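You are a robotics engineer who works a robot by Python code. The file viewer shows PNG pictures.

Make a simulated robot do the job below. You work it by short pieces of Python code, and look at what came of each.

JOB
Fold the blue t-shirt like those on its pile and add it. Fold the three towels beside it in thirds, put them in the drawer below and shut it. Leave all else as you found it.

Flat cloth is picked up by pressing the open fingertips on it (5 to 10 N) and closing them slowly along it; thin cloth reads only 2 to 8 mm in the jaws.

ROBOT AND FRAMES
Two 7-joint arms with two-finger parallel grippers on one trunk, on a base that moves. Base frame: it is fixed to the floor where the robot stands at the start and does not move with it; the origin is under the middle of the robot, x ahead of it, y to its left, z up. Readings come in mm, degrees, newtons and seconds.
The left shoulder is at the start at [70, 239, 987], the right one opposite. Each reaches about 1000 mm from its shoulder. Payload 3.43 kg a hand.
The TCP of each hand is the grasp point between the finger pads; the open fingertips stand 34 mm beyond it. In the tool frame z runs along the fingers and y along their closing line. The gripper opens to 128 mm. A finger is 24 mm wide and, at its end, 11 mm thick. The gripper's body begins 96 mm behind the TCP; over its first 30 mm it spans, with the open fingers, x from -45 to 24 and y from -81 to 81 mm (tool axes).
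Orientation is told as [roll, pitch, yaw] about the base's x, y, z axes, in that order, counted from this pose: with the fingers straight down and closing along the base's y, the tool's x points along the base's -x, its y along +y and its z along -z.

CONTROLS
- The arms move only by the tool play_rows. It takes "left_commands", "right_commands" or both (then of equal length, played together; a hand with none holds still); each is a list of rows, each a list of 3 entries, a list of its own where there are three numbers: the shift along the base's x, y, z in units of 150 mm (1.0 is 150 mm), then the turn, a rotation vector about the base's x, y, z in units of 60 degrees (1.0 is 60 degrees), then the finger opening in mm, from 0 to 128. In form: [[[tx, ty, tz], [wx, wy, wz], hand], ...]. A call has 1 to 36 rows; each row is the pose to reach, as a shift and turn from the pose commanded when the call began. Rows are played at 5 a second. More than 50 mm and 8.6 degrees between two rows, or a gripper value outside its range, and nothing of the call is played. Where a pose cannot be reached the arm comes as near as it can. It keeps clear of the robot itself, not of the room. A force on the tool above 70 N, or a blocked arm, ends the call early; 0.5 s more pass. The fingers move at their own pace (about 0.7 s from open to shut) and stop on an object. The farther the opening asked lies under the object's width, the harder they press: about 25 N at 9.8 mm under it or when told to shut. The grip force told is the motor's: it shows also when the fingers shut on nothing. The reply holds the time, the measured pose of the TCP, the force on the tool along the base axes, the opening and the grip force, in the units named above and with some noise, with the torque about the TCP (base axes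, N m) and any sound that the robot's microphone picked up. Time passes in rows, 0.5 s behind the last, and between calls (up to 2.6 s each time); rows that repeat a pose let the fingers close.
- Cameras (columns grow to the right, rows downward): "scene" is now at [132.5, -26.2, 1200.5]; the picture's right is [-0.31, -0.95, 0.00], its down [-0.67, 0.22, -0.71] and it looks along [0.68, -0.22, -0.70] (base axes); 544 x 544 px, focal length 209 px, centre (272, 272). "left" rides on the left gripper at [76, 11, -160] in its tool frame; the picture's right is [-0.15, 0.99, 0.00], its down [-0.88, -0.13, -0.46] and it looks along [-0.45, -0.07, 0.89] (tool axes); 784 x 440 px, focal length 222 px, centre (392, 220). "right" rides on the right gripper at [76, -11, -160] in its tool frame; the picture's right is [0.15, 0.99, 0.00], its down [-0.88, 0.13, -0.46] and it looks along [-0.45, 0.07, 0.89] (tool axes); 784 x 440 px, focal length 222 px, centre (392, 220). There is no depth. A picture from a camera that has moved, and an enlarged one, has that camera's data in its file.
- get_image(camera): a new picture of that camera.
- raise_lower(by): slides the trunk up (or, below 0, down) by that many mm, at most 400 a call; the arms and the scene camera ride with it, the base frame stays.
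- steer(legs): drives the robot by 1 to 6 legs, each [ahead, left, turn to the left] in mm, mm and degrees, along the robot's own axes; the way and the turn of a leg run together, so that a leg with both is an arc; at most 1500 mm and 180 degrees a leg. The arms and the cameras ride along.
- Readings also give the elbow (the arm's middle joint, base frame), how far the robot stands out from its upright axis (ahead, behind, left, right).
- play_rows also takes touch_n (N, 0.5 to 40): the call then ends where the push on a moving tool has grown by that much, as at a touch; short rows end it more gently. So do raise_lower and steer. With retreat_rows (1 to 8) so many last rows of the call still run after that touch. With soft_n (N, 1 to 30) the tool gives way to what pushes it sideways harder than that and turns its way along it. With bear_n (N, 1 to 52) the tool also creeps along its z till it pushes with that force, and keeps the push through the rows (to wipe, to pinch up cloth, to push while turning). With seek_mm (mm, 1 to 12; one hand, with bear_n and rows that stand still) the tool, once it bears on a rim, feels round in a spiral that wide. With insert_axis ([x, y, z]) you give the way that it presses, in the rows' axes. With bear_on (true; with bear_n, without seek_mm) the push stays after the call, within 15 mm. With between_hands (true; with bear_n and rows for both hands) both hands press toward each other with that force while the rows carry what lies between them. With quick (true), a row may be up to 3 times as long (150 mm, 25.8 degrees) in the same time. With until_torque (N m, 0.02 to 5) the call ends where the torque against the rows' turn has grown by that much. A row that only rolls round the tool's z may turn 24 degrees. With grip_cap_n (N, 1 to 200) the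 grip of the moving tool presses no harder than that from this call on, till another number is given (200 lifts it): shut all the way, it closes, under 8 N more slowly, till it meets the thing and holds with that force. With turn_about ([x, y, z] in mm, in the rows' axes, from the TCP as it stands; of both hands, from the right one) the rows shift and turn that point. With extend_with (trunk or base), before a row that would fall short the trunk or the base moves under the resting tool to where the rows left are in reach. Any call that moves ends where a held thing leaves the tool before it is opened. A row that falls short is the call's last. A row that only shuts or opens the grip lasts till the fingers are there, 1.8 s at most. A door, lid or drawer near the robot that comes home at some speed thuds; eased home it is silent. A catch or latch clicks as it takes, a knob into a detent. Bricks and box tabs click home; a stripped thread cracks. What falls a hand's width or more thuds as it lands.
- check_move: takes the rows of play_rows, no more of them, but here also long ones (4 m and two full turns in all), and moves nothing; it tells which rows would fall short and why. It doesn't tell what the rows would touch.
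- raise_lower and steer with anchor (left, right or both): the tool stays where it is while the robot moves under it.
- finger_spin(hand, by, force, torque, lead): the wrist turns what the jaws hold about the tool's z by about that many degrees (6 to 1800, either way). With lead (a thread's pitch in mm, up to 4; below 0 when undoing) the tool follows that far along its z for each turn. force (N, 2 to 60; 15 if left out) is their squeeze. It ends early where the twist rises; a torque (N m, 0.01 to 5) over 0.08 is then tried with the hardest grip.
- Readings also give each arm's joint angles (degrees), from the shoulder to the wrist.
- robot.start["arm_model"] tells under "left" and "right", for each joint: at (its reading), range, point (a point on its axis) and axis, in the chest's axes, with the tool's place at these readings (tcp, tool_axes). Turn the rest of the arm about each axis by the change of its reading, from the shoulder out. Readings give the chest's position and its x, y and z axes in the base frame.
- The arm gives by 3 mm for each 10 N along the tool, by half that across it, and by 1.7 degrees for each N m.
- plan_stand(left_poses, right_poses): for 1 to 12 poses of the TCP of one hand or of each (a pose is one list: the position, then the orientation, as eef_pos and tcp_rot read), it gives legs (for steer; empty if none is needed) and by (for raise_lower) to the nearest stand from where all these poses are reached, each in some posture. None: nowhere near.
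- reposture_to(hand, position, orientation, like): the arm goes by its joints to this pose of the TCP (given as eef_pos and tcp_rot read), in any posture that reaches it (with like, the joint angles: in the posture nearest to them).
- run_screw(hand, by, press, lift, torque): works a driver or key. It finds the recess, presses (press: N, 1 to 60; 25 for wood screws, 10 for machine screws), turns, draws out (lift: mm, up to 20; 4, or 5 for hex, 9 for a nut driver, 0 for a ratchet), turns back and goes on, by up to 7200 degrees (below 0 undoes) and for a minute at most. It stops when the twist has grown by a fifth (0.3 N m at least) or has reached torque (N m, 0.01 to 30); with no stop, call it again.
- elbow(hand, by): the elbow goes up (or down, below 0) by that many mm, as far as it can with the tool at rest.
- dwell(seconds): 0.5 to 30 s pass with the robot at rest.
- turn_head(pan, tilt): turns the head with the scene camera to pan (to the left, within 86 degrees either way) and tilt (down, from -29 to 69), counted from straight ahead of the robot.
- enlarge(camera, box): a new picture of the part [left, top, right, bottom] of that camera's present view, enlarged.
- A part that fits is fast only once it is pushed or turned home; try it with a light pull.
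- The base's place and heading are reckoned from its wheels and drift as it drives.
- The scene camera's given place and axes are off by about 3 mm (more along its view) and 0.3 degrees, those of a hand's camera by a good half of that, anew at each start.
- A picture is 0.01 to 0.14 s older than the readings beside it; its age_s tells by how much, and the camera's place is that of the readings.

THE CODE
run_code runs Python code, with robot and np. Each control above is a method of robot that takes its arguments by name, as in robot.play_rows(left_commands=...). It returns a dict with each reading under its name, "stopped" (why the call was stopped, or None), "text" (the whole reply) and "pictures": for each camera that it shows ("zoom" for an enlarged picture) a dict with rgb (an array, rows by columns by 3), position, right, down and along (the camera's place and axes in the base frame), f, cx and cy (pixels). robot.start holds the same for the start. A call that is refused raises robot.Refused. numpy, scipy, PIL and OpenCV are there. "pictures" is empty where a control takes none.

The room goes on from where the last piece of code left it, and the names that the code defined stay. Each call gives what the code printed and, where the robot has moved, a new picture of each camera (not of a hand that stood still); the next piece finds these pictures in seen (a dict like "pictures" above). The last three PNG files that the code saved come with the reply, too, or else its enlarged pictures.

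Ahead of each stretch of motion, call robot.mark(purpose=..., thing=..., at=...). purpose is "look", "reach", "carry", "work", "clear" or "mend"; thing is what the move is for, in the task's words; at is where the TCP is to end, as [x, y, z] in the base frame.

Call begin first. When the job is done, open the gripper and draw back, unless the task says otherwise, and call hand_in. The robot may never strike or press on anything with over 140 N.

Request:
begin()

```text
The code runs in /workdir/runs/start0.
time: 0.0
left_eef_pos: [520.8, 36.9, 823.6]
left_tcp_rot: [0.0, 0.0, -0.1]
left_ft_force: [0.0, 0.0, 0.0]
left_wrist_torque: [0.0, 0.0, 0.0]
left_gripper_width: 127.9
left_grip_force: 0.1
left_joint angles: [93.2, 22.1, -82.0, 110.5, 95.8, -97.5, 88.9]
left_elbow: [478.0, 371.0, 1014.0]
right_eef_pos: [446.6, -271.2, 848.9]
right_tcp_rot: [0.0, 0.1, 0.0]
right_ft_force: [0.0, 0.0, 0.0]
right_wrist_torque: [0.0, 0.0, 0.0]
right_gripper_width: 127.9
right_grip_force: 0.2
right_joint angles: [98.8, 57.3, -82.3, 130.8, -76.5, 98.2, -105.2]
right_elbow: [325.0, -582.0, 1031.0]
trunk travel left (down, up): [-467.0, 473.0]
robot x, y, heading: [0.6, 1.6, -0.1]
stands out: [580.0, 300.0, 440.0, 660.0]
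chest position: [3.9, -1.0, 987.0]
chest axes: [[1.0, 0.0, -0.004], [0.0, 1.0, 0.001], [0.004, -0.001, 1.0]]
head pan, tilt: [-17.8, 44.6]
at 0 s; pictures: scene, right, left
```

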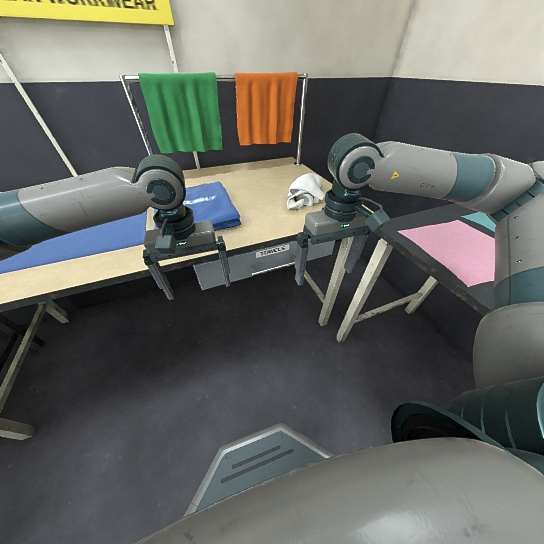

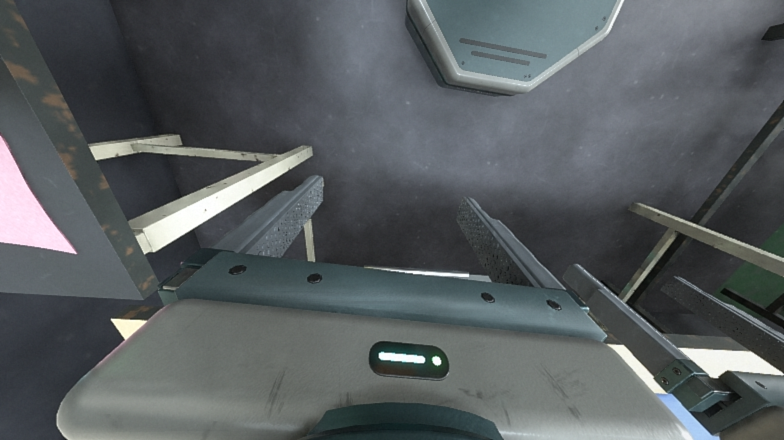

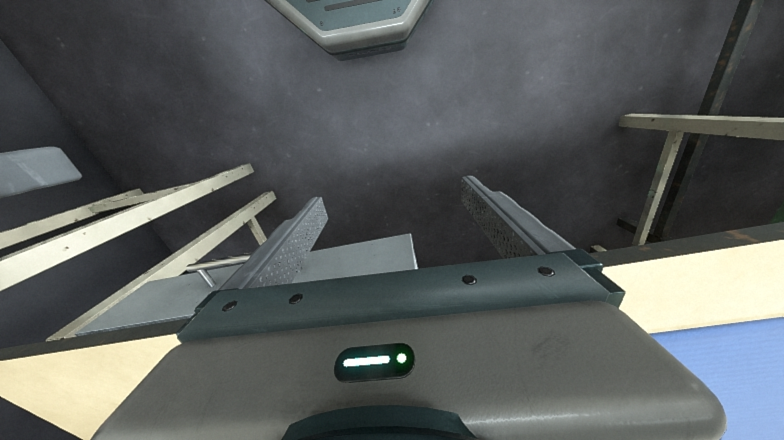

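```python
from PIL import Image
import json
print(robot.start.keys())
print(robot.start['arm_model'])
def save(p,name):
    Image.fromarray(p['rgb'].astype(np.uint8)).save(name)
r=robot.enlarge(camera='scene',box=[100,50,380,330]); save(r['pictures']['zoom'],'z1.png')
print({k:v for k,v in r['pictures']['zoom'].items() if k!='rgb'}, r['pictures']['zoom']['rgb'].shape)
r=robot.enlarge(camera='scene',box=[0,130,220,350]); save(r['pictures']['zoom'],'z2.png')
r=robot.enlarge(camera='scene',box=[324,130,544,350]); save(r['pictures']['zoom'],'z3.png')
```

```text
dict_keys(['stopped', 'text', 'time', 'left_eef_pos', 'left_tcp_rot', 'left_ft_force', 'left_wrist_torque', 'left_gripper_width', 'left_grip_force', 'left_joint angles', 'left_elbow', 'right_eef_pos', 'right_tcp_rot', 'right_ft_force', 'right_wrist_torque', 'right_gripper_width', 'right_grip_force', 'right_joint angles', 'right_elbow', 'trunk travel left (down, up)', 'robot x, y, heading', 'stands out', 'chest position', 'chest axes', 'head pan, tilt', 'pictures', 'arm_model'])
{'left': {'at': [93.15, 22.09, -82.0, 110.47, 95.78, -97.48, 88.89], 'range': [[-66.0, 170.0], [-23.0, 147.0], [-147.0, 147.0], [2.0, 144.0], [-164.0, 164.0], [-115.0, 115.0], [-172.0, 172.0]], 'point': [[66.1, 164.3, 0.5], [66.1, 240.4, 0.4], [185.0, 288.8, 7.3], [474.2, 371.7, 28.9], [508.5, 265.9, 46.7], [512.4, 39.1, 77.0], [512.9, 39.0, 22.0]], 'axis': [[0.0, -1.0, 0.001], [-0.0589, 0.001, 0.9983], [-0.925, -0.3762, -0.0542], [0.1106, -0.1299, -0.9853], [-0.0172, 0.991, -0.1326], [-0.9998, -0.0183, -0.0077], [-0.0077, 0.0022, 1.0]], 'slides': [False, False, False, False, False, False, False], 'tcp': [514.2, 38.6, -159.0], 'tool_axes': [[-1.0, 0.001, -0.0077], [0.001, 1.0, -0.0022], [0.0077, -0.0022, -1.0]]}, 'right': {'at': [98.84, 57.27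, -82.29, 130.76, -76.51, 98.23, -105.18], 'range': [[-66.0, 170.0], [-23.0, 147.0], [-147.0, 147.0], [2.0, 144.0], [-164.0, 164.0], [-115.0, 115.0], [-172.0, 172.0]], 'point': [[66.1, -162.3, 0.8], [66.1, -238.4, 0.9], [134.7, -346.5, 11.9], [321.0, -581.3, 46.3], [379.2, -487.8, 69.5], [438.4, -269.1, 102.3], [438.8, -269.2, 47.3]], 'axis': [[0.0, -1.0, 0.001], [0.1575, -0.001, -0.9875], [0.534, -0.8411, 0.086], [-0.2676, -0.0716, 0.9609], [0.2588, 0.9552, 0.1433], [-0.9649, 0.2624, -0.0064], [0.0062, -0.0016, -1.0]], 'slides': [False, False, False, False, False, False, False], 'tcp': [439.9, -269.5, -133.7], 'tool_axes': [[-1.0, 0.0007, -0.0062], [0.0007, 1.0, -0.0016], [0.0062, -0.0016, -1.0]]}}
{'position': array([ 132.5,  -26.2, 1200.5]), 'right': array([-3.062e-01, -9.520e-01,  2.000e-04]), 'down': array([-0.6707,  0.2155, -0.7097]), 'along': array([ 0.6756, -0.2175, -0.7045]), 'f': 406.7, 'cx': 334.2, 'cy': 431.3, 'age_s': 0.019} (544, 544, 3)
at 0 s; pictures: z1.png, z2.png, z3.png
```

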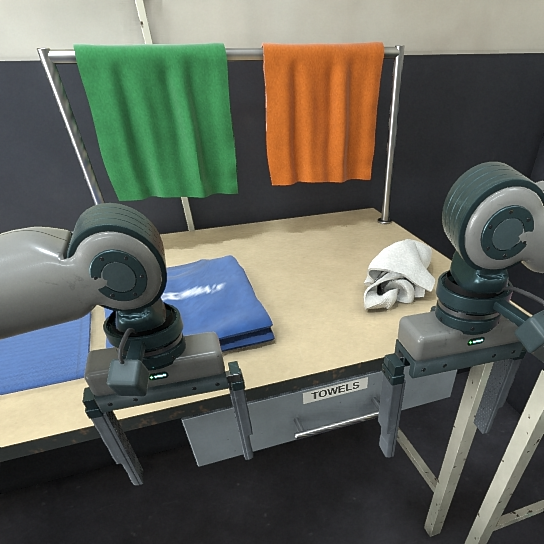

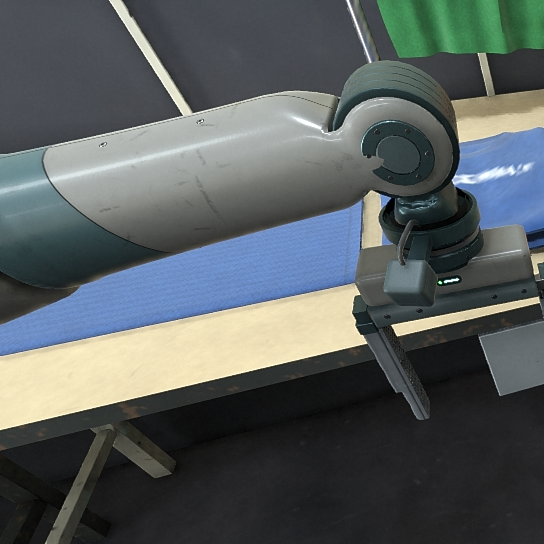

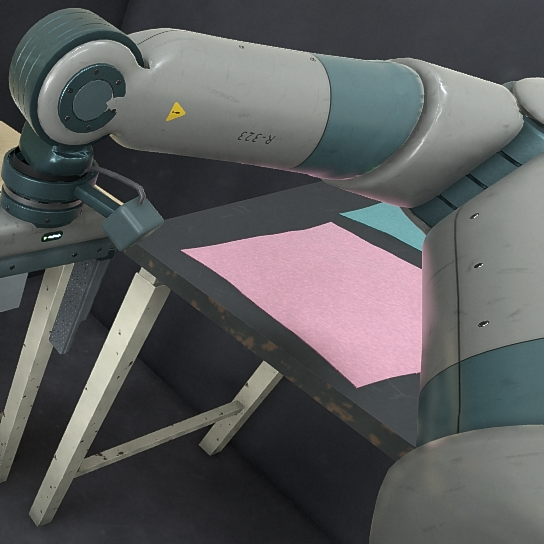

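```python
robot.mark(purpose='look',thing='the table with the blue t-shirt and towels',at=[520.8,36.9,823.6])
r=robot.turn_head(pan=30,tilt=35)
print(r['text'])
```

```text
time: 1.6
left_eef_pos: [520.9, 36.7, 823.7]
left_tcp_rot: [0.0, 0.1, -0.1]
left_ft_force: [0.2, -0.1, 0.1]
left_wrist_torque: [0.01, 0.04, 0.0]
left_gripper_width: 127.9
left_grip_force: 0.0
left_joint angles: [93.2, 22.0, -82.0, 110.4, 95.8, -97.5, 88.9]
left_elbow: [478.0, 370.0, 1014.0]
right_eef_pos: [446.5, -271.1, 848.7]
right_tcp_rot: [0.1, 0.2, 0.0]
right_ft_force: [0.0, 0.1, 0.1]
right_wrist_torque: [-0.01, 0.01, 0.0]
right_gripper_width: 127.9
right_grip_force: 0.1
right_joint angles: [98.8, 57.3, -82.3, 130.8, -76.5, 98.2, -105.2]
right_elbow: [325.0, -582.0, 1031.0]
trunk travel left (down, up): [-467.0, 473.0]
robot x, y, heading: [0.6, 1.6, -0.1]
stands out: [580.0, 300.0, 440.0, 660.0]
chest position: [3.9, -1.0, 987.0]
chest axes: [[1.0, 0.0, -0.0039], [0.0, 1.0, 0.001], [0.0039, -0.001, 1.0]]
head pan, tilt: [29.9, 35.0]
at 2 s; pictures: scene
```

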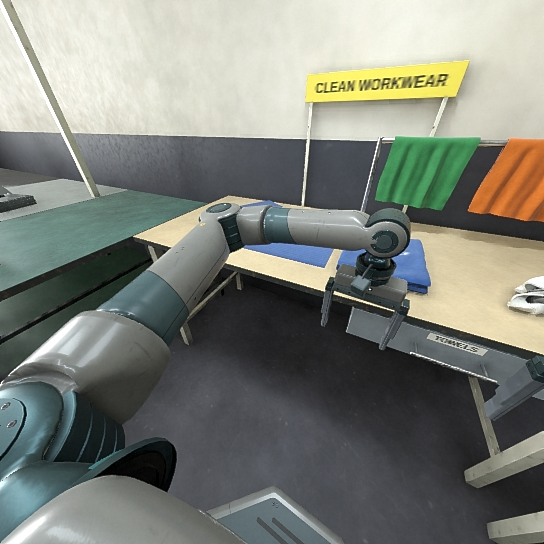

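```python
import cv2
def ray(p,u,v):
    d=np.array(p['along'])+(u-p['cx'])/p['f']*np.array(p['right'])+(v-p['cy'])/p['f']*np.array(p['down'])
    return np.array(p['position'],float),d/np.linalg.norm(d)
def onz(p,u,v,z):
    o,d=ray(p,u,v); t=(z-o[2])/d[2]; return o+t*d
def proj(p,X):
    X=np.array(X,float)-np.array(p['position']); 
    z=X@np.array(p['along']); return np.stack([p['cx']+p['f']*(X@np.array(p['right']))/z, p['cy']+p['f']*(X@np.array(p['down']))/z],-1)
def tri(obs):
    A=np.zeros((3,3));b=np.zeros(3)
    for p,u,v in obs:
        o,d=ray(p,u,v);M=np.eye(3)-np.outer(d,d);A+=M;b+=M@o
    X=np.linalg.solve(A,b)
    return X,[np.linalg.norm(np.cross(X-ray(p,u,v)[0],ray(p,u,v)[1])) for p,u,v in obs]
P0=robot.start['pictures']; S1=seen['scene']
for k in P0: print(k,{a:b for a,b in P0[k].items() if a!='rgb'})
print({a:b for a,b in S1.items() if a!='rgb'})
# drawer front lower-left corner
print(tri([(P0['scene'],201,290),(P0['left'],411,234)]))
print(tri([(P0['scene'],201,290),(P0['left'],411,234),(S1,346,332)]))
# side table corner, pink corner
print(tri([(P0['scene'],397,231),(P0['right'],77,254)]))
r=robot.enlarge(camera='scene',box=[120,130,340,350]); save(r['pictures']['zoom'],'z1.png')
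r=robot.enlarge(camera='scene',box=[324,180,544,400]); save(r['pictures']['zoom'],'z2.png')
```

```text
scene {'position': array([ 132.5,  -26.2, 1200.5]), 'right': array([-3.062e-01, -9.520e-01,  2.000e-04]), 'down': array([-0.6707,  0.2155, -0.7097]), 'along': array([ 0.6756, -0.2175, -0.7045]), 'f': 209.3, 'cx': 272.0, 'cy': 272.0, 'age_s': 0.019}
right {'position': array([ 371. , -282.3, 1008.5]), 'right': array([-1.448e-01,  9.894e-01,  8.000e-04]), 'down': array([0.8816, 0.1287, 0.454 ]), 'along': array([ 0.4491,  0.0665, -0.891 ]), 'f': 221.6, 'cx': 392.0, 'cy': 220.0, 'age_s': 0.04}
left {'position': array([444.8,  48.3, 983.6]), 'right': array([ 1.482e-01,  9.890e-01, -1.000e-04]), 'down': array([ 0.8804, -0.1318,  0.4556]), 'along': array([ 0.4505, -0.0676, -0.8902]), 'f': 221.6, 'cx': 392.0, 'cy': 220.0, 'age_s': 0.017}
{'position': array([ 131.1,   42.7, 1214.7]), 'right': array([ 0.4987, -0.8668, -0.0028]), 'down': array([-0.5004, -0.2852, -0.8175]), 'along': array([ 0.7078,  0.4091, -0.5759]), 'f': 209.3, 'cx': 272.0, 'cy': 272.0, 'age_s': 0.013}
(array([625.67355246,  54.83288349, 679.88460125]), [np.float64(3.84022620773004), np.float64(3.8402262077301037)])
(array([630.32018666,  55.8491657 , 671.65496718]), [np.float64(3.546061614859508), np.float64(4.795056363361086), np.float64(2.6682325489603254)])
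(array([ 546.73866438, -575.93335687,  825.4169603 ]), [np.float64(0.1336057780607579), np.float64(0.13360577806108856)])
at 2 s; pictures: z1.png, z2.png
```

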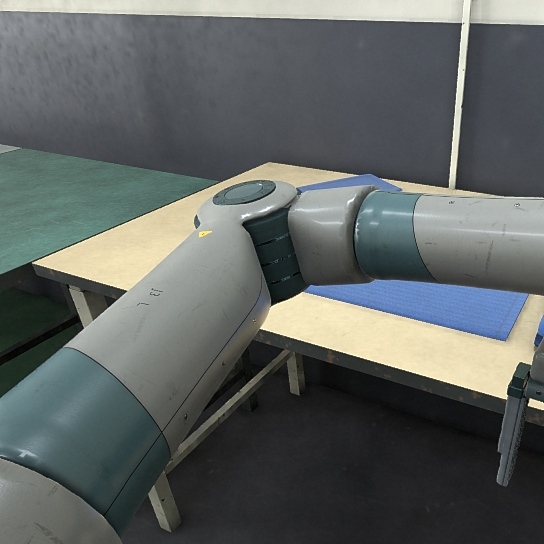

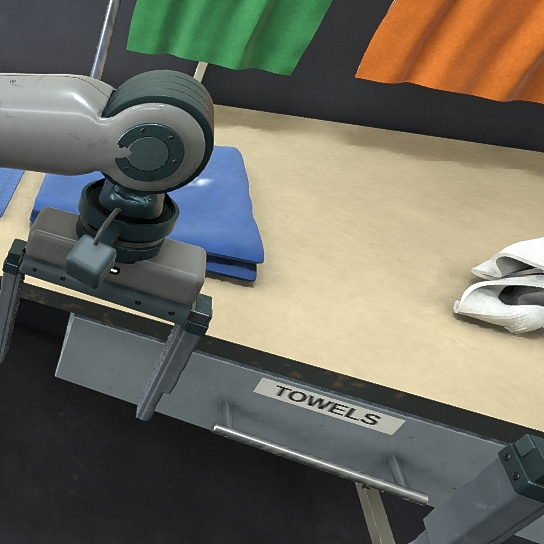

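```python
def topview(p,z,x0,x1,y0,y1,s=1.0,grid=100):
    # image: up=+x, left=+y
    W=int((y1-y0)*s);H=int((x1-x0)*s)
    ys=y1-(np.arange(W)+.5)/s; xs=x1-(np.arange(H)+.5)/s
    X=np.stack([np.repeat(xs[:,None],W,1),np.repeat(ys[None],H,0),np.full((H,W),z)],-1)
    uv=proj(p,X).astype(np.float32)
    beh=((X-np.array(p['position']))@np.array(p['along']))<=0
    uv[beh]=-10
    im=cv2.remap(np.ascontiguousarray(p['rgb']).astype(np.uint8),uv[...,0]-0.5,uv[...,1]-0.5,cv2.INTER_CUBIC)
    if grid:
        im=drawgrid(im,x0,x1,y0,y1,s,grid)
    return im
def drawgrid(im,x0,x1,y0,y1,s,grid):
    im=im.copy(); H,W=im.shape[:2]
    ov=im.copy()
    for x in range(int(np.ceil(x0/grid)*grid),int(x1)+1,grid):
        v=int((x1-x)*s); cv2.line(ov,(0,v),(W,v),(255,0,0),1)
    for y in range(int(np.ceil(y0/grid)*grid),int(y1)+1,grid):
        u=int((y1-y)*s); cv2.line(ov,(u,0),(u,H),(255,0,0),1)
    im=cv2.addWeighted(im,.7,ov,.3,0)
    for x in range(int(np.ceil(x0/grid)*grid),int(x1)+1,grid):
        v=int((x1-x)*s); cv2.putText(im,str(x),(2,v-2),0,.4,(255,255,0),1)
    for y in range(int(np.ceil(y0/grid)*grid),int(y1)+1,grid):
        u=int((y1-y)*s); cv2.putText(im,str(y),(u+2,12),0,.4,(255,255,0),1)
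    return im
Image.fromarray(topview(P0['scene'],825,200,1500,-1100,1300,.45)).save('t1.png')
Image.fromarray(topview(S1,825,200,1500,-1100,1500,.45)).save('t2.png')
```

```text
at 2 s; pictures: t1.png, t2.png
```

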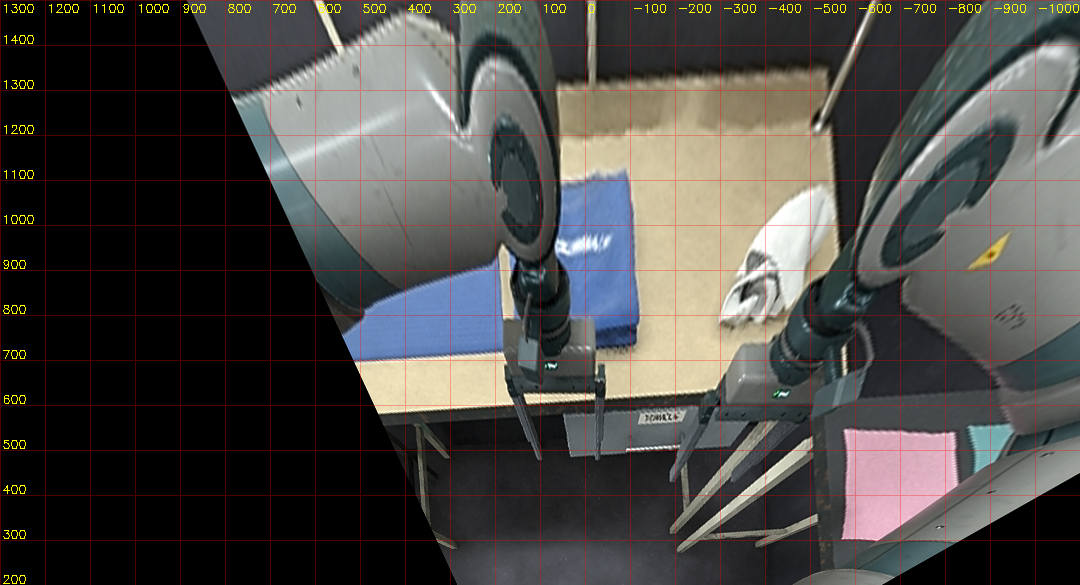

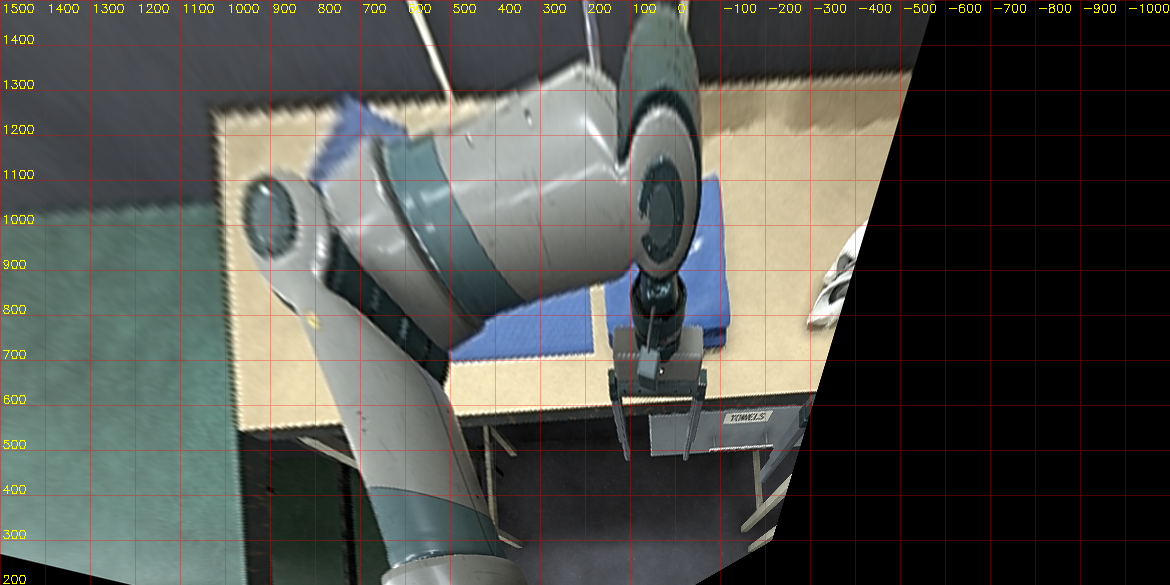

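```python
robot.mark(purpose='reach',thing='blue t-shirt (trunk up to working height)',at=[521,37,1124])
r=robot.raise_lower(by=300)
def show(r,keys=None):
    for k in ['stopped','time','left_eef_pos','left_tcp_rot','left_ft_force','left_gripper_width','left_grip_force','left_joint angles','left_elbow','right_eef_pos','right_tcp_rot','right_ft_force','right_gripper_width','right_grip_force','right_joint angles','right_elbow','robot x, y, heading','chest position','trunk travel left (down, up)','stands out']:
        if k in r: print(k,':',r[k] if not isinstance(r[k],np.ndarray) else r[k].round(1).tolist())
    extra=[k for k in r if k not in robot.start and k!='pictures']
    for k in extra: print(k,':',r[k])
show(r)
```

```text
stopped : None
time : 5.7
left_eef_pos : [521.2, 36.3, 1122.5]
left_tcp_rot : [0.1, 0.1, -0.1]
left_ft_force : [-0.2, 0.1, -0.5]
left_gripper_width : 127.9
left_grip_force : 0.0
left_joint angles : [93.1, 22.1, -82.2, 110.6, 95.8, -97.4, 89.0]
left_elbow : [478.0, 370.0, 1315.0]
right_eef_pos : [447.6, -271.9, 1147.9]
right_tcp_rot : [0.1, 0.2, 0.0]
right_ft_force : [0.1, -0.2, -0.7]
right_gripper_width : 127.9
right_grip_force : 0.1
right_joint angles : [98.6, 57.4, -82.3, 130.8, -76.6, 98.2, -105.2]
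right_elbow : [325.0, -583.0, 1331.0]
robot x, y, heading : [0.6, 1.6, -0.1]
chest position : [5.3, -1.4, 1287.5]
trunk travel left (down, up) : [-767.0, 173.0]
stands out : [580.0, 300.0, 440.0, 660.0]
at 6 s; pictures: scene, right, left
```

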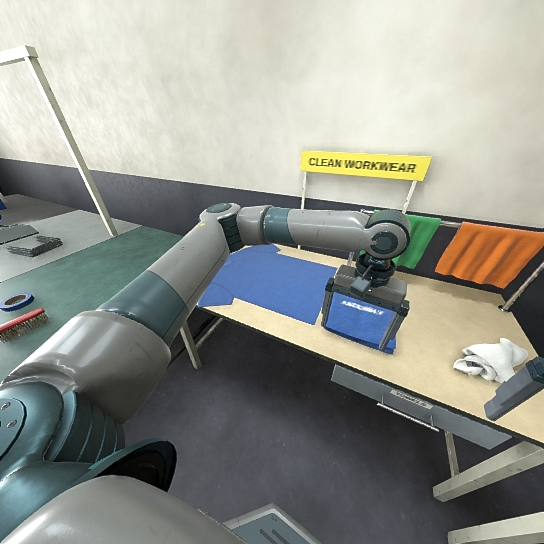

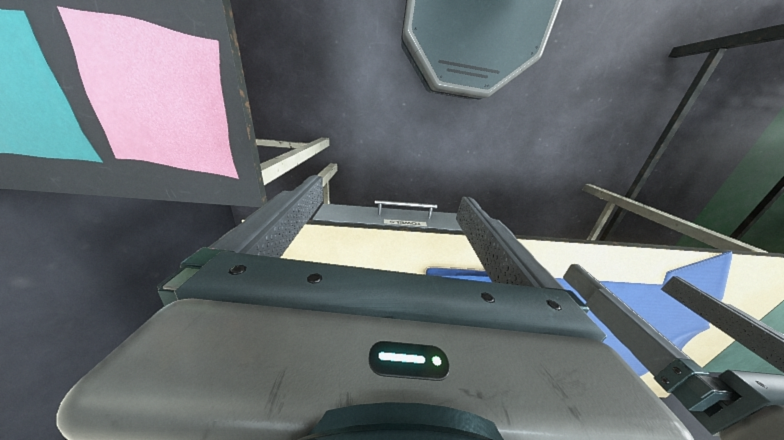

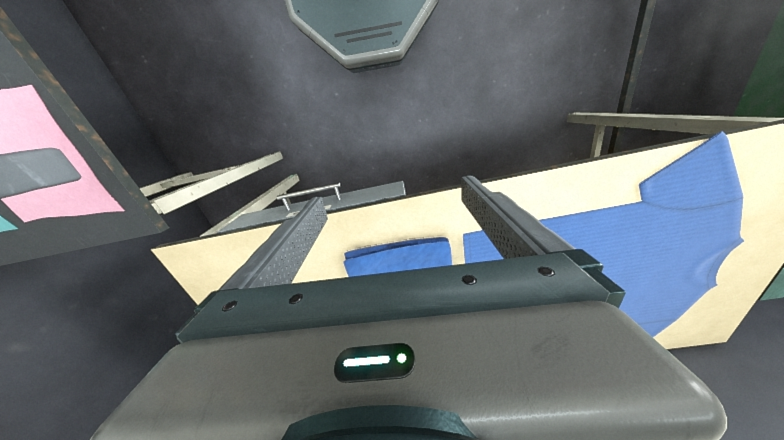

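```python
P2=dict(seen)
r=robot.enlarge(camera='scene',box=[310,265,410,365]); Zp=r['pictures']['zoom']; save(Zp,'z1.png')
r=robot.enlarge(camera='scene',box=[180,200,350,370]); Zs=r['pictures']['zoom'];save(Zs,'z2.png')
r=robot.enlarge(camera='left',box=[440,100,784,360]); Zl=r['pictures']['zoom'];save(Zl,'z3.png')
print(tri([(P2['scene'],319,325),(P2['left'],463,233)]))
print(tri([(P2['scene'],235,298),(P2['left'],640,201)]))
print(tri([(P2['right'],732,252),(P2['left'],723,132)]))
```

```text
(array([708.50234975, 162.36890244, 865.68346327]), [np.float64(2.281741857950737), np.float64(2.2817418579508413)])
(array([734.52526852, 611.48233643, 784.265173  ]), [np.float64(0.24149331990018977), np.float64(0.24149331989987227)])
(array([591.15370743, 712.86955613, 796.22404783]), [np.float64(0.044950915952943794), np.float64(0.044950915952856406)])
at 6 s; pictures: z1.png, z2.png, z3.png
```

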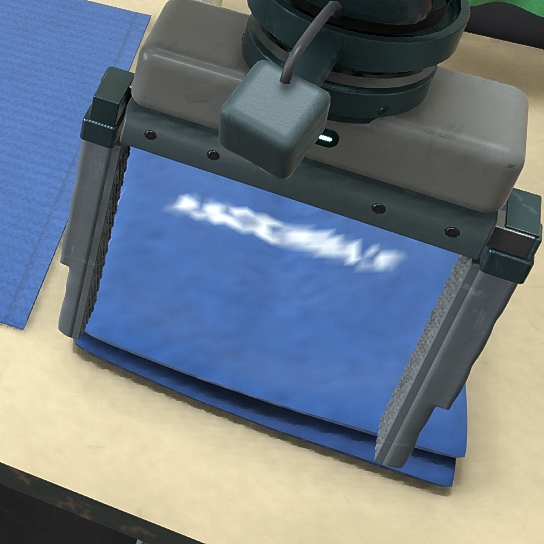

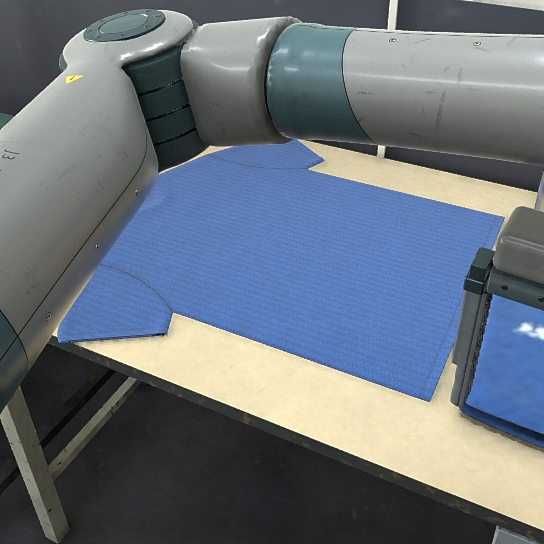

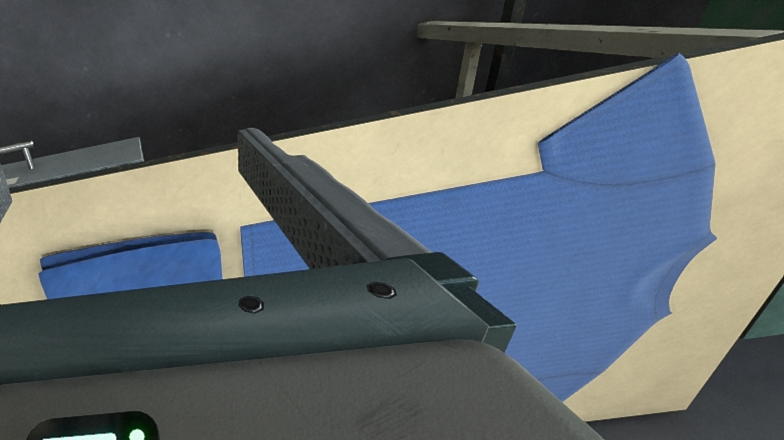

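```python
print(tri([(Zs,431,401),(Zl,241,226)]))
print(tri([(Zs,57,342),(Zl,680,54)]))
print(tri([(Zs,168,334),(Zl,539,143)]))
print(tri([(Zs,431,401),(Zl,241,226),(S1,325,267)]))
print(tri([(P2['left'],151,250),(P2['scene'],0,0)][:1]+[(P0['left'],151,250)]))
Image.fromarray(topview(P2['scene'],822,400,1500,-700,1100,.6)).save('t1.png')
Image.fromarray(topview(P2['left'],822,400,1500,-700,1100,.6)).save('t2.png')
```

```text
(array([759.18829432, 187.53032024, 792.43964167]), [np.float64(2.0903930141190386), np.float64(2.090393014119186)])
(array([595.56543906, 734.22079854, 779.71243741]), [np.float64(0.16075160826320034), np.float64(0.16075160826320337)])
(array([687.62643955, 589.54890115, 789.1007032 ]), [np.float64(0.3758859050323883), np.float64(0.3758859050324363)])
(array([748.62486912, 184.73378995, 807.12044864]), [np.float64(1.9417793991161891), np.float64(3.2918754456344947), np.float64(1.6233014375349204)])
(array([ 34039.63796505, -95553.94524733, -67202.04394204]), [np.float64(43.73322414135721), np.float64(43.733224141365625)])
at 6 s; pictures: t1.png, t2.png
```

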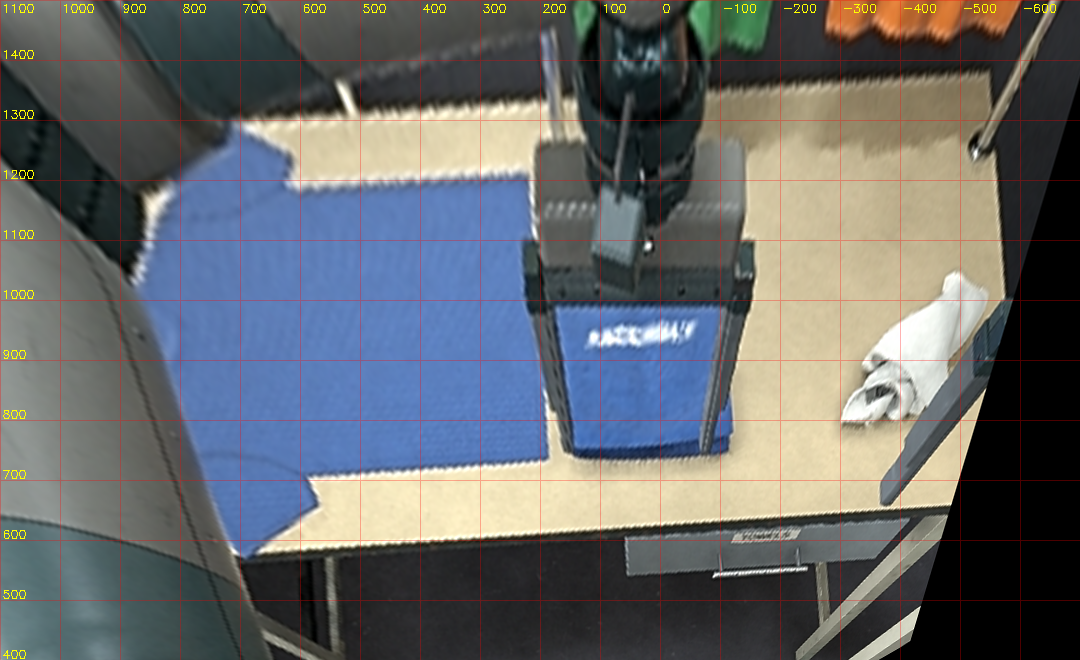

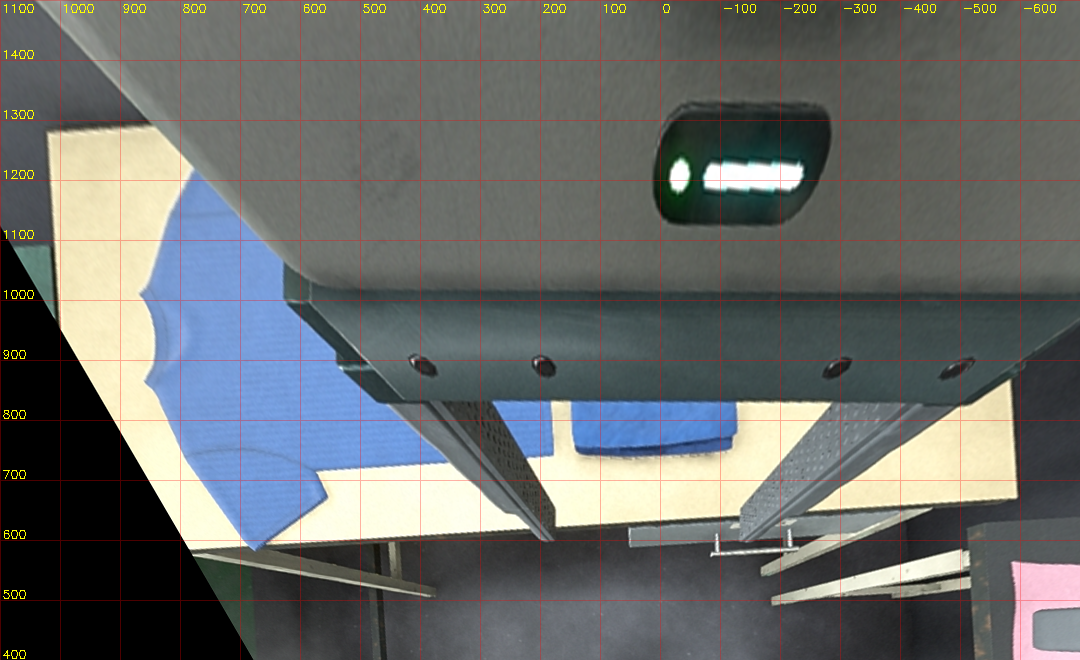

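```python
np.set_printoptions(precision=1,suppress=True,linewidth=150)
Image.fromarray(topview(P2['scene'],797,400,1500,-700,1100,.6)).save('t1.png')
a=topview(P2['right'],0,-400,1400,-900,1500,.4,200); b=topview(P2['scene'],0,-400,1400,-900,1500,.4,200)
Image.fromarray(np.vstack([a,b])).save('t2.png')
Image.fromarray(topview(P2['left'],797,400,1500,-700,1100,.6)).save('t3.png')
print('foot L',onz(P2['scene'],197,368,0),onz(P0['scene'],25,435,0),onz(S1,189,345,0),onz(P2['left'],570,118,0))
print('foot R',onz(P0['scene'],323,325,0),onz(P0['scene'],340,342,0))
print('rail', tri([(P0['scene'],297,73),(P2['scene'],543,232)]), tri([(P0['scene'],235,73),(S1,510,139),(P2['scene'],464,222)]),tri([(P0['scene'],238,145),(S1,467,211),(P2['scene'],435,271)]),tri([(P0['scene'],221,150),(S1,442,210)]),tri([(P0['scene'],216,72),(S1,481,138),(P2['scene'],441,218)]))
```

```text
foot L [610.1 981.8   0. ] [623.8 999.    0. ] [605.  965.6   0. ] [635.  968.2   0. ]
foot R [ 717.9 -562.4    0. ] [ 580.9 -605.8    0. ]
rail (array([1307.6, -505.7, 1171.8]), [np.float64(12.911857160423542), np.float64(12.91185716042364)]) (array([1274.2, -239.8, 1174. ]), [np.float64(2.1641440624818924), np.float64(2.3779526554688912), np.float64(0.5052691385502744)]) (array([1252.2, -223.4,  928.3]), [np.float64(5.79443001247696), np.float64(3.372837553144527), np.float64(4.0512679967233955)]) (array([1124.9, -123. ,  948.7]), [np.float64(1.1564126507953933), np.float64(1.1564126507952226)]) (array([1277.4, -161.8, 1175.9]), [np.float64(3.897808746947216), np.float64(2.9535057532614775), np.float64(3.6272754179024362)])
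at 6 s; pictures: t1.png, t2.png, t3.png
```

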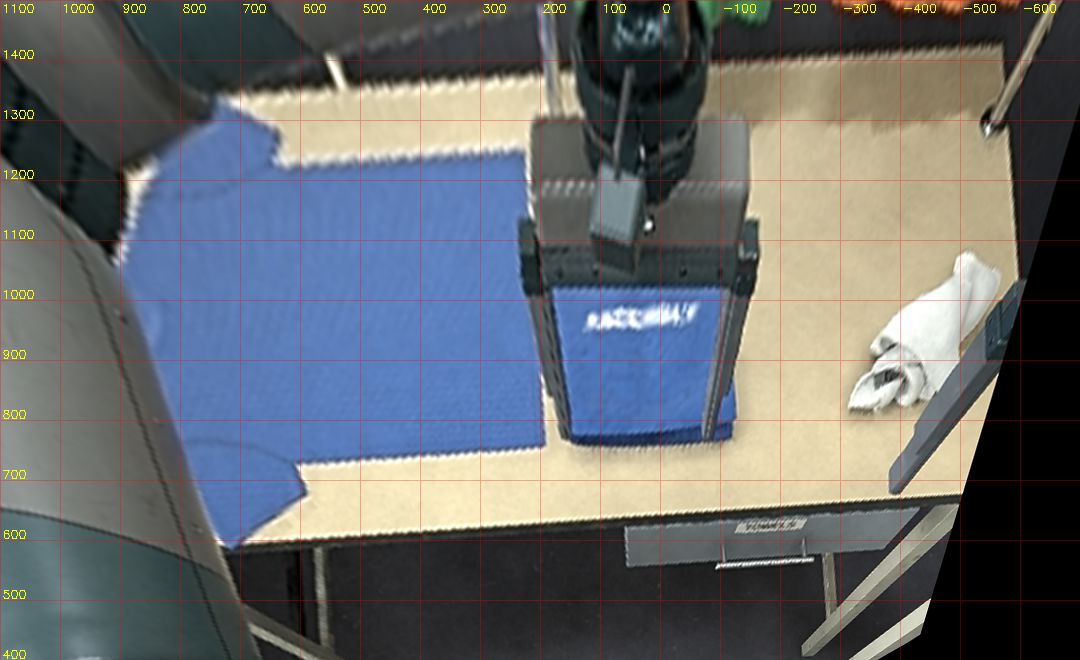

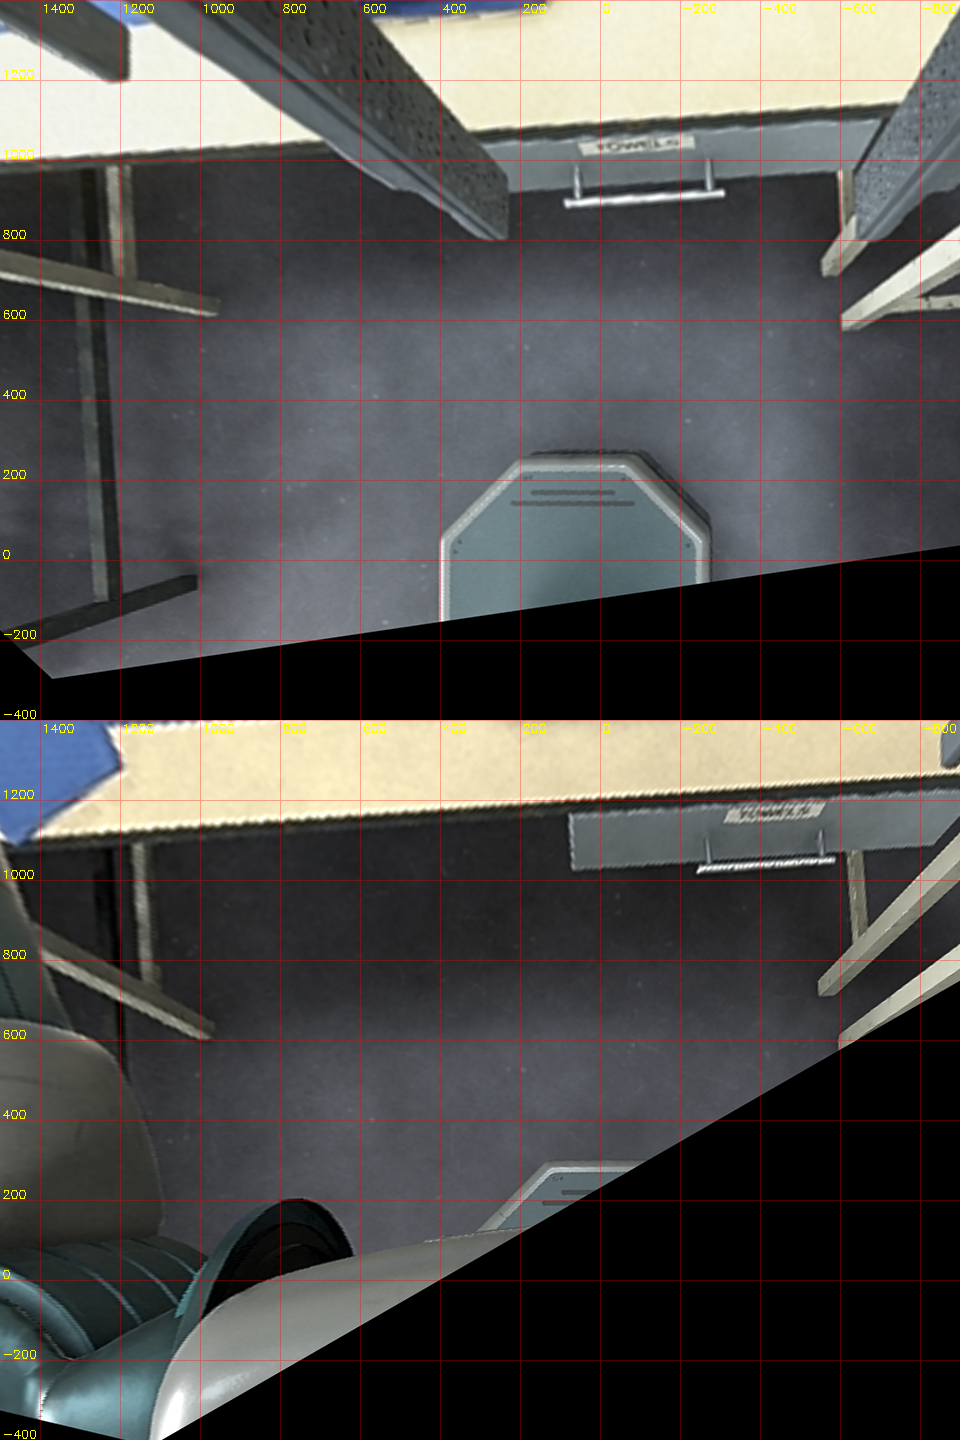

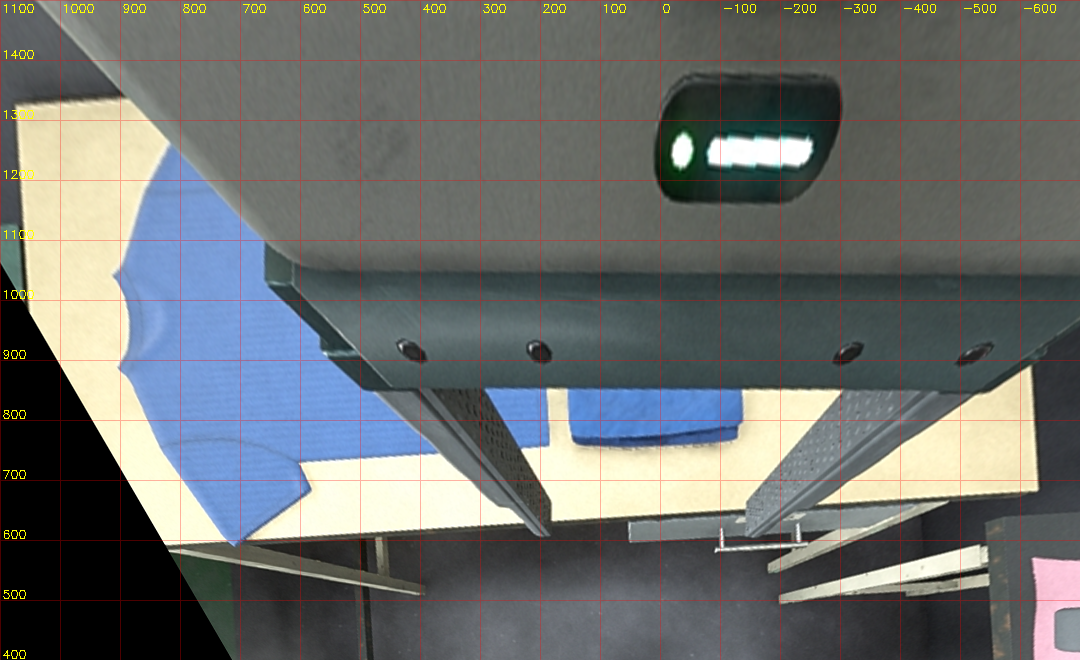

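```python
from scipy.spatial.transform import Rotation as Rot, Slerp
AM=robot.start['arm_model']
R0=np.diag([-1.,1,-1])
def rpy2R(rpy): return Rot.from_euler('xyz',rpy,degrees=True).as_matrix()@R0
def R2rpy(R): return Rot.from_matrix(R@R0.T).as_euler('xyz',degrees=True)
def fk(h,q):
    m=AM[h]; R=np.eye(3); t=np.zeros(3); pts=[];axs=[]
    for i in range(7):
        a=np.array(m['axis'][i]);a=a/np.linalg.norm(a);p=np.array(m['point'][i])
        pts.append(R@p+t);axs.append(R@a)
        Ri=Rot.from_rotvec(a*np.radians(q[i]-m['at'][i])).as_matrix()
        t=t+R@(p-Ri@p);R=R@Ri
    return R@np.array(m['tcp'])+t, R@np.array(m['tool_axes']).T, np.array(pts),np.array(axs)
def ik(h,p,R,q0,it=150):
    q=np.array(q0,float); rg=np.array(AM[h]['range'])
    for k in range(it):
        pp,RR,pts,axs=fk(h,q)
        e=np.r_[(p-pp)/300,Rot.from_matrix(R@RR.T).as_rotvec()]
        if np.linalg.norm(e)<1e-3: break
        J=np.vstack([np.cross(axs,pp-pts).T/300,axs.T])
        mid=rg.mean(1);half=(rg[:,1]-rg[:,0])/2
        w=np.clip(1-np.abs((q-mid)/half)**8,0.02,1)
        Jw=J*w
        dq=w*(Jw.T@np.linalg.solve(Jw@Jw.T+1e-3*np.eye(6),e))
        dq=np.degrees(dq); dq*=min(1,8/np.abs(dq).max())
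        q=np.clip(q+dq,rg[:,0]+2,rg[:,1]-2)
    return q,np.linalg.norm(p-pp),np.degrees(np.linalg.norm(e[3:])),pts
TH=3.87
def Rz(a): return Rot.from_euler('z',a,degrees=True).as_matrix()
def Ry(a): return Rot.from_euler('y',a,degrees=True).as_matrix()
def Rx(a): return Rot.from_euler('x',a,degrees=True).as_matrix()
ZT=795.
O=np.array([640.6,0,0])  # point on the table's front edge
def T2B(p): return O+Rz(TH)@np.array(p,float)
def B2T(p): return Rz(-TH)@(np.array(p,float)-O)
for nm,X in dict(hemN=onz(Zs,431,401,ZT),hemF=onz(Zs,504,216,ZT),tipN=onz(Zs,57,342,ZT),slN=onz(Zs,168,334,ZT),pitN=onz(Zs,173,313,ZT),tipF=onz(Zs,298,139,ZT),slF=onz(Zs,325,160,ZT),pitF=onz(Zs,308,169,ZT),shN=onz(Zl,715,167,ZT),neckN=onz(Zl,717,238,ZT),neckF=onz(Zl,671,315,ZT),shF=onz(Zl,606,372,ZT),hemN2=onz(Zl,241,226,ZT),tipN2=onz(Zl,680,54,ZT),pileL=onz(Zl,214,233,ZT+10),pileR=onz(Zl,41,257,ZT+10),pole=onz(P2['scene'],112,235,800)).items(): print(nm,B2T(X))
def test(h,stand,chz,tip,R,q0=None):
    # stand in table frame (d,l); tip in table frame
    p=np.array(tip,float)-R[:,2]*34-np.array([stand[0]+5,stand[1],chz])
    q,e,a,pts=ik(h,p,R,q0 if q0 is not None else AM[h]['at'])
    return q,round(e,1),round(a,1),pts[3]+np.array([stand[0]+5,stand[1],chz])
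for sd in [-350,-250,-180]:
  print('stand',sd)
  for h,tip,pit in [('left',(30,715,ZT),0),('right',(140,200,ZT),0),('left',(480,715,ZT+20),45),('right',(340,200,ZT+20),45),('left',(710,715,ZT),-15),('left',(710,715,ZT),-30),('right',(600,200,ZT),-15),('left',(260,715,ZT+20),-60)]:
    print(h,tip,pit,test(h,(sd,480),1287,tip,Ry(pit)@R0))
```

```text
hemN [130.2 180.6 795. ]
hemF [631.8 185.7 795. ]
tipN [ -6.1 721.7 795. ]
slN [ 81.5 580.6 795. ]
pitN [124.4 600.9 795. ]
tipF [746.9 681.  795. ]
slF [683.3 584.5 795. ]
pitF [631.5 601.4 795. ]
shN [174.2 828.7 795. ]
neckN [306.8 888.7 795. ]
neckF [466.8 888.  795. ]
shF [600.5 829.9 795. ]
hemN2 [128.  176.5 795. ]
tipN2 [ -1.2 715.3 795. ]
pileL [125. 134. 805.]
pileR [ 110.9 -131.1  805. ]
pole [ 311.9 1895.6  800. ]
stand -350
left (30, 715, 795.0) 0 (array([ 60.8,  52.1, -98.4, 131.9,  55.3, -79.8,  84.3]), np.float64(0.0), np.float64(0.0), array([ -29. , 1038.7, 1143.2]))
right (140, 200, 795.0) 0 (array([  65.9,   52.7,  -95.5,  114.3, -114. ,   74.2, -114.3]), np.float64(0.0), np.float64(0.0), array([ -19.1,  -79.6, 1169.6]))
left (480, 715, 815.0) 45 (array([  76.1,    7.1,  -96.8,   16.9,   99.6, -100.2,   10.1]), np.float64(151.4), np.float64(18.6), array([ 136.7,  714.7, 1178.8]))
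right (340, 200, 815.0) 45 (array([  71.2,   10.5,  -87.6,   17.5,  -90. ,  108.7, -169.9]), np.float64(59.9), np.float64(10.9), array([ 128.7,  222.3, 1153.4]))
left (710, 715, 795.0) -15 (array([ 72.4,   1.4, -87.2,   4. ,  84.6, -46.4,   3.6]), np.float64(142.9), np.float64(11.6), array([ 131.5,  724.8, 1160.4]))
left (710, 715, 795.0) -30 (array([ 70. ,   1.5, -91.3,   4. ,  87.6, -34.1,   4.6]), np.float64(110.7), np.float64(6.2), array([ 125.7,  725.5, 1142.9]))
right (600, 200, 795.0) -15 (array([  72.9,    6.4,  -94. ,    8.5,  -88.4,   51.8, -170. ]), np.float64(55.9), np.float64(6.5), array([ 130.2,  198.3, 1163.8]))
left (260, 715, 815.0) -60 (array([  55.2,   47.2, -107.6,  118.4,  -18. ,  -74.4,  107.4]), np.float64(0.2), np.float64(0.0), array([ -26.2, 1013.4, 1100.7]))
stand -250
left (30, 715, 795.0) 0 (array([  54.6,   54.1, -104. ,  142. ,   43.1,  -84.5,   96. ]), np.float64(21.7), np.float64(3.0), array([  42.7, 1048.8, 1121.1]))
right (140, 200, 795.0) 0 (array([  61.9,   58.5,  -98.9,  130. , -123. ,   75.5, -103. ]), np.float64(0.0), np.float64(0.0), array([  40.8, -107.1, 1166.4]))
left (480, 715, 815.0) 45 (array([  73.8,    3. , -102.6,    7.9,  105. , -106.8,    5.1]), np.float64(89.0), np.float64(10.5), array([ 233.3,  736.5, 1167.2]))
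right (340, 200, 815.0) 45 (array([  68. ,   12.6,  -89.6,   21.6,  -86.5,  113. , -170. ]), np.float64(0.5), np.float64(0.3), array([ 216.2,  179.8, 1130.7]))
left (710, 715, 795.0) -15 (array([ 72.3,   1.6, -85.3,   4.5,  83. , -52.4,   3.7]), np.float64(65.3), np.float64(5.6), array([ 231.1,  726. , 1159.2]))
left (710, 715, 795.0) -30 (array([ 69.9,   2.8, -90.2,   7.1,  84.9, -39.1,   6.9]), np.float64(27.7), np.float64(1.3), array([ 225.3,  734.8, 1142.5]))
right (600, 200, 795.0) -15 (array([  71.1,   19.3,  -87.9,   36.8, -102.8,   59.2, -159.6]), np.float64(0.0), np.float64(0.0), array([ 214.6,  130.5, 1155.9]))
left (260, 715, 815.0) -60 (array([  52.8,   48.3, -117.8,  129.4,  -27. ,  -87.5,  111.6]), np.float64(0.0), np.float64(0.0), array([  56.6, 1021.1, 1090.7]))
stand -180
left (30, 715, 795.0) 0 (array([  48.4,   54.8, -109.7,  142. ,   31.7,  -89.5,  102.9]), np.float64(78.1), np.float64(10.8), array([  88.1, 1052.4, 1098.9]))
right (140, 200, 795.0) 0 (array([  57.8,   61.5, -102.1,  139.6, -131.3,   77.4,  -95.5]), np.float64(0.0), np.float64(0.0), array([  84.6, -120. , 1159.6]))
left (480, 715, 815.0) 45 (array([  71.4,    1.2, -113.7,    4. ,  115. , -109.6,    2.7]), np.float64(41.3), np.float64(5.3), array([ 297.9,  723.6, 1149.2]))
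right (340, 200, 815.0) 45 (array([  69.9,   28.8,  -99. ,   58.7,  -72.8,  104.1, -149.7]), np.float64(0.0), np.float64(0.0), array([ 257.1,   63.5, 1150.2]))
left (710, 715, 795.0) -15 (array([ 72. ,   2.3, -84.7,   6.2,  82.1, -56.9,   4.6]), np.float64(13.1), np.float64(1.1), array([ 300.4,  731.5, 1157.3]))
left (710, 715, 795.0) -30 (array([ 68.1,  19.6, -87.2,  45.7,  59.9, -47. ,  36.9]), np.float64(0.0), np.float64(0.0), array([ 276.8,  833.5, 1135.8]))
right (600, 200, 795.0) -15 (array([  69.7,   32. ,  -89.8,   65.4, -111.1,   61.5, -141.2]), np.float64(0.1), np.float64(0.0), array([ 248.7,   42.2, 1157.5]))
left (260, 715, 815.0) -60 (array([  51.1,   46.6, -127.5,  134.9,  -34.2,  -98.2,  114.7]), np.float64(0.0), np.float64(0.0), array([ 123.3, 1013.6, 1075.9]))
at 6 s; pictures: none, as the robot has not moved
```

```python
last=r0=None
def upd(r):
    global last
    last=r; return r
def state():
    return robot.get_image(camera='scene')
def drive_to(d,l,head=TH,**kw):
    x,y,h=last['robot x, y, heading']
    tgt=T2B([d,l,0]); dv=tgt-np.array([x,y,0]); dh=head-h
    v=Rz(-h-dh/2)@dv
    if abs(dh)>1e-3: v*=np.radians(dh/2)/np.sin(np.radians(dh/2))
    return upd(robot.steer(legs=[[float(v[0]),float(v[1]),float(dh)]],**kw))
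r=state(); print([k for k in r])
last={'robot x, y, heading':[0.6,1.6,-0.1]}
robot.mark(purpose='reach',thing='blue t-shirt',at=T2B([215,515,1122]).tolist())
r=drive_to(-305,480); show(r)
```

```text
['stopped', 'text', 'taken', 'pictures']
stopped : None
time : 8.7
left_eef_pos : [825.6, 530.1, 1122.9]
left_tcp_rot : [-0.2, 0.2, 3.3]
left_ft_force : [-0.1, 0.2, -0.4]
left_gripper_width : 127.9
left_grip_force : 0.1
left_joint angles : [93.2, 22.1, -82.1, 110.8, 95.9, -97.4, 89.2]
left_elbow : [762.0, 858.0, 1315.0]
right_eef_pos : [769.6, 218.0, 1149.0]
right_tcp_rot : [-0.1, 0.2, 3.3]
right_ft_force : [0.1, 0.5, -0.2]
right_gripper_width : 127.9
right_grip_force : 0.1
right_joint angles : [98.8, 57.4, -82.2, 131.1, -76.4, 98.2, -105.0]
right_elbow : [665.0, -103.0, 1332.1]
robot x, y, heading : [306.8, 457.8, 3.6]
chest position : [313.9, 462.5, 1287.4]
trunk travel left (down, up) : [-768.0, 172.0]
stands out : [580.0, 300.0, 440.0, 650.0]
at 9 s; pictures: scene, right, left
```

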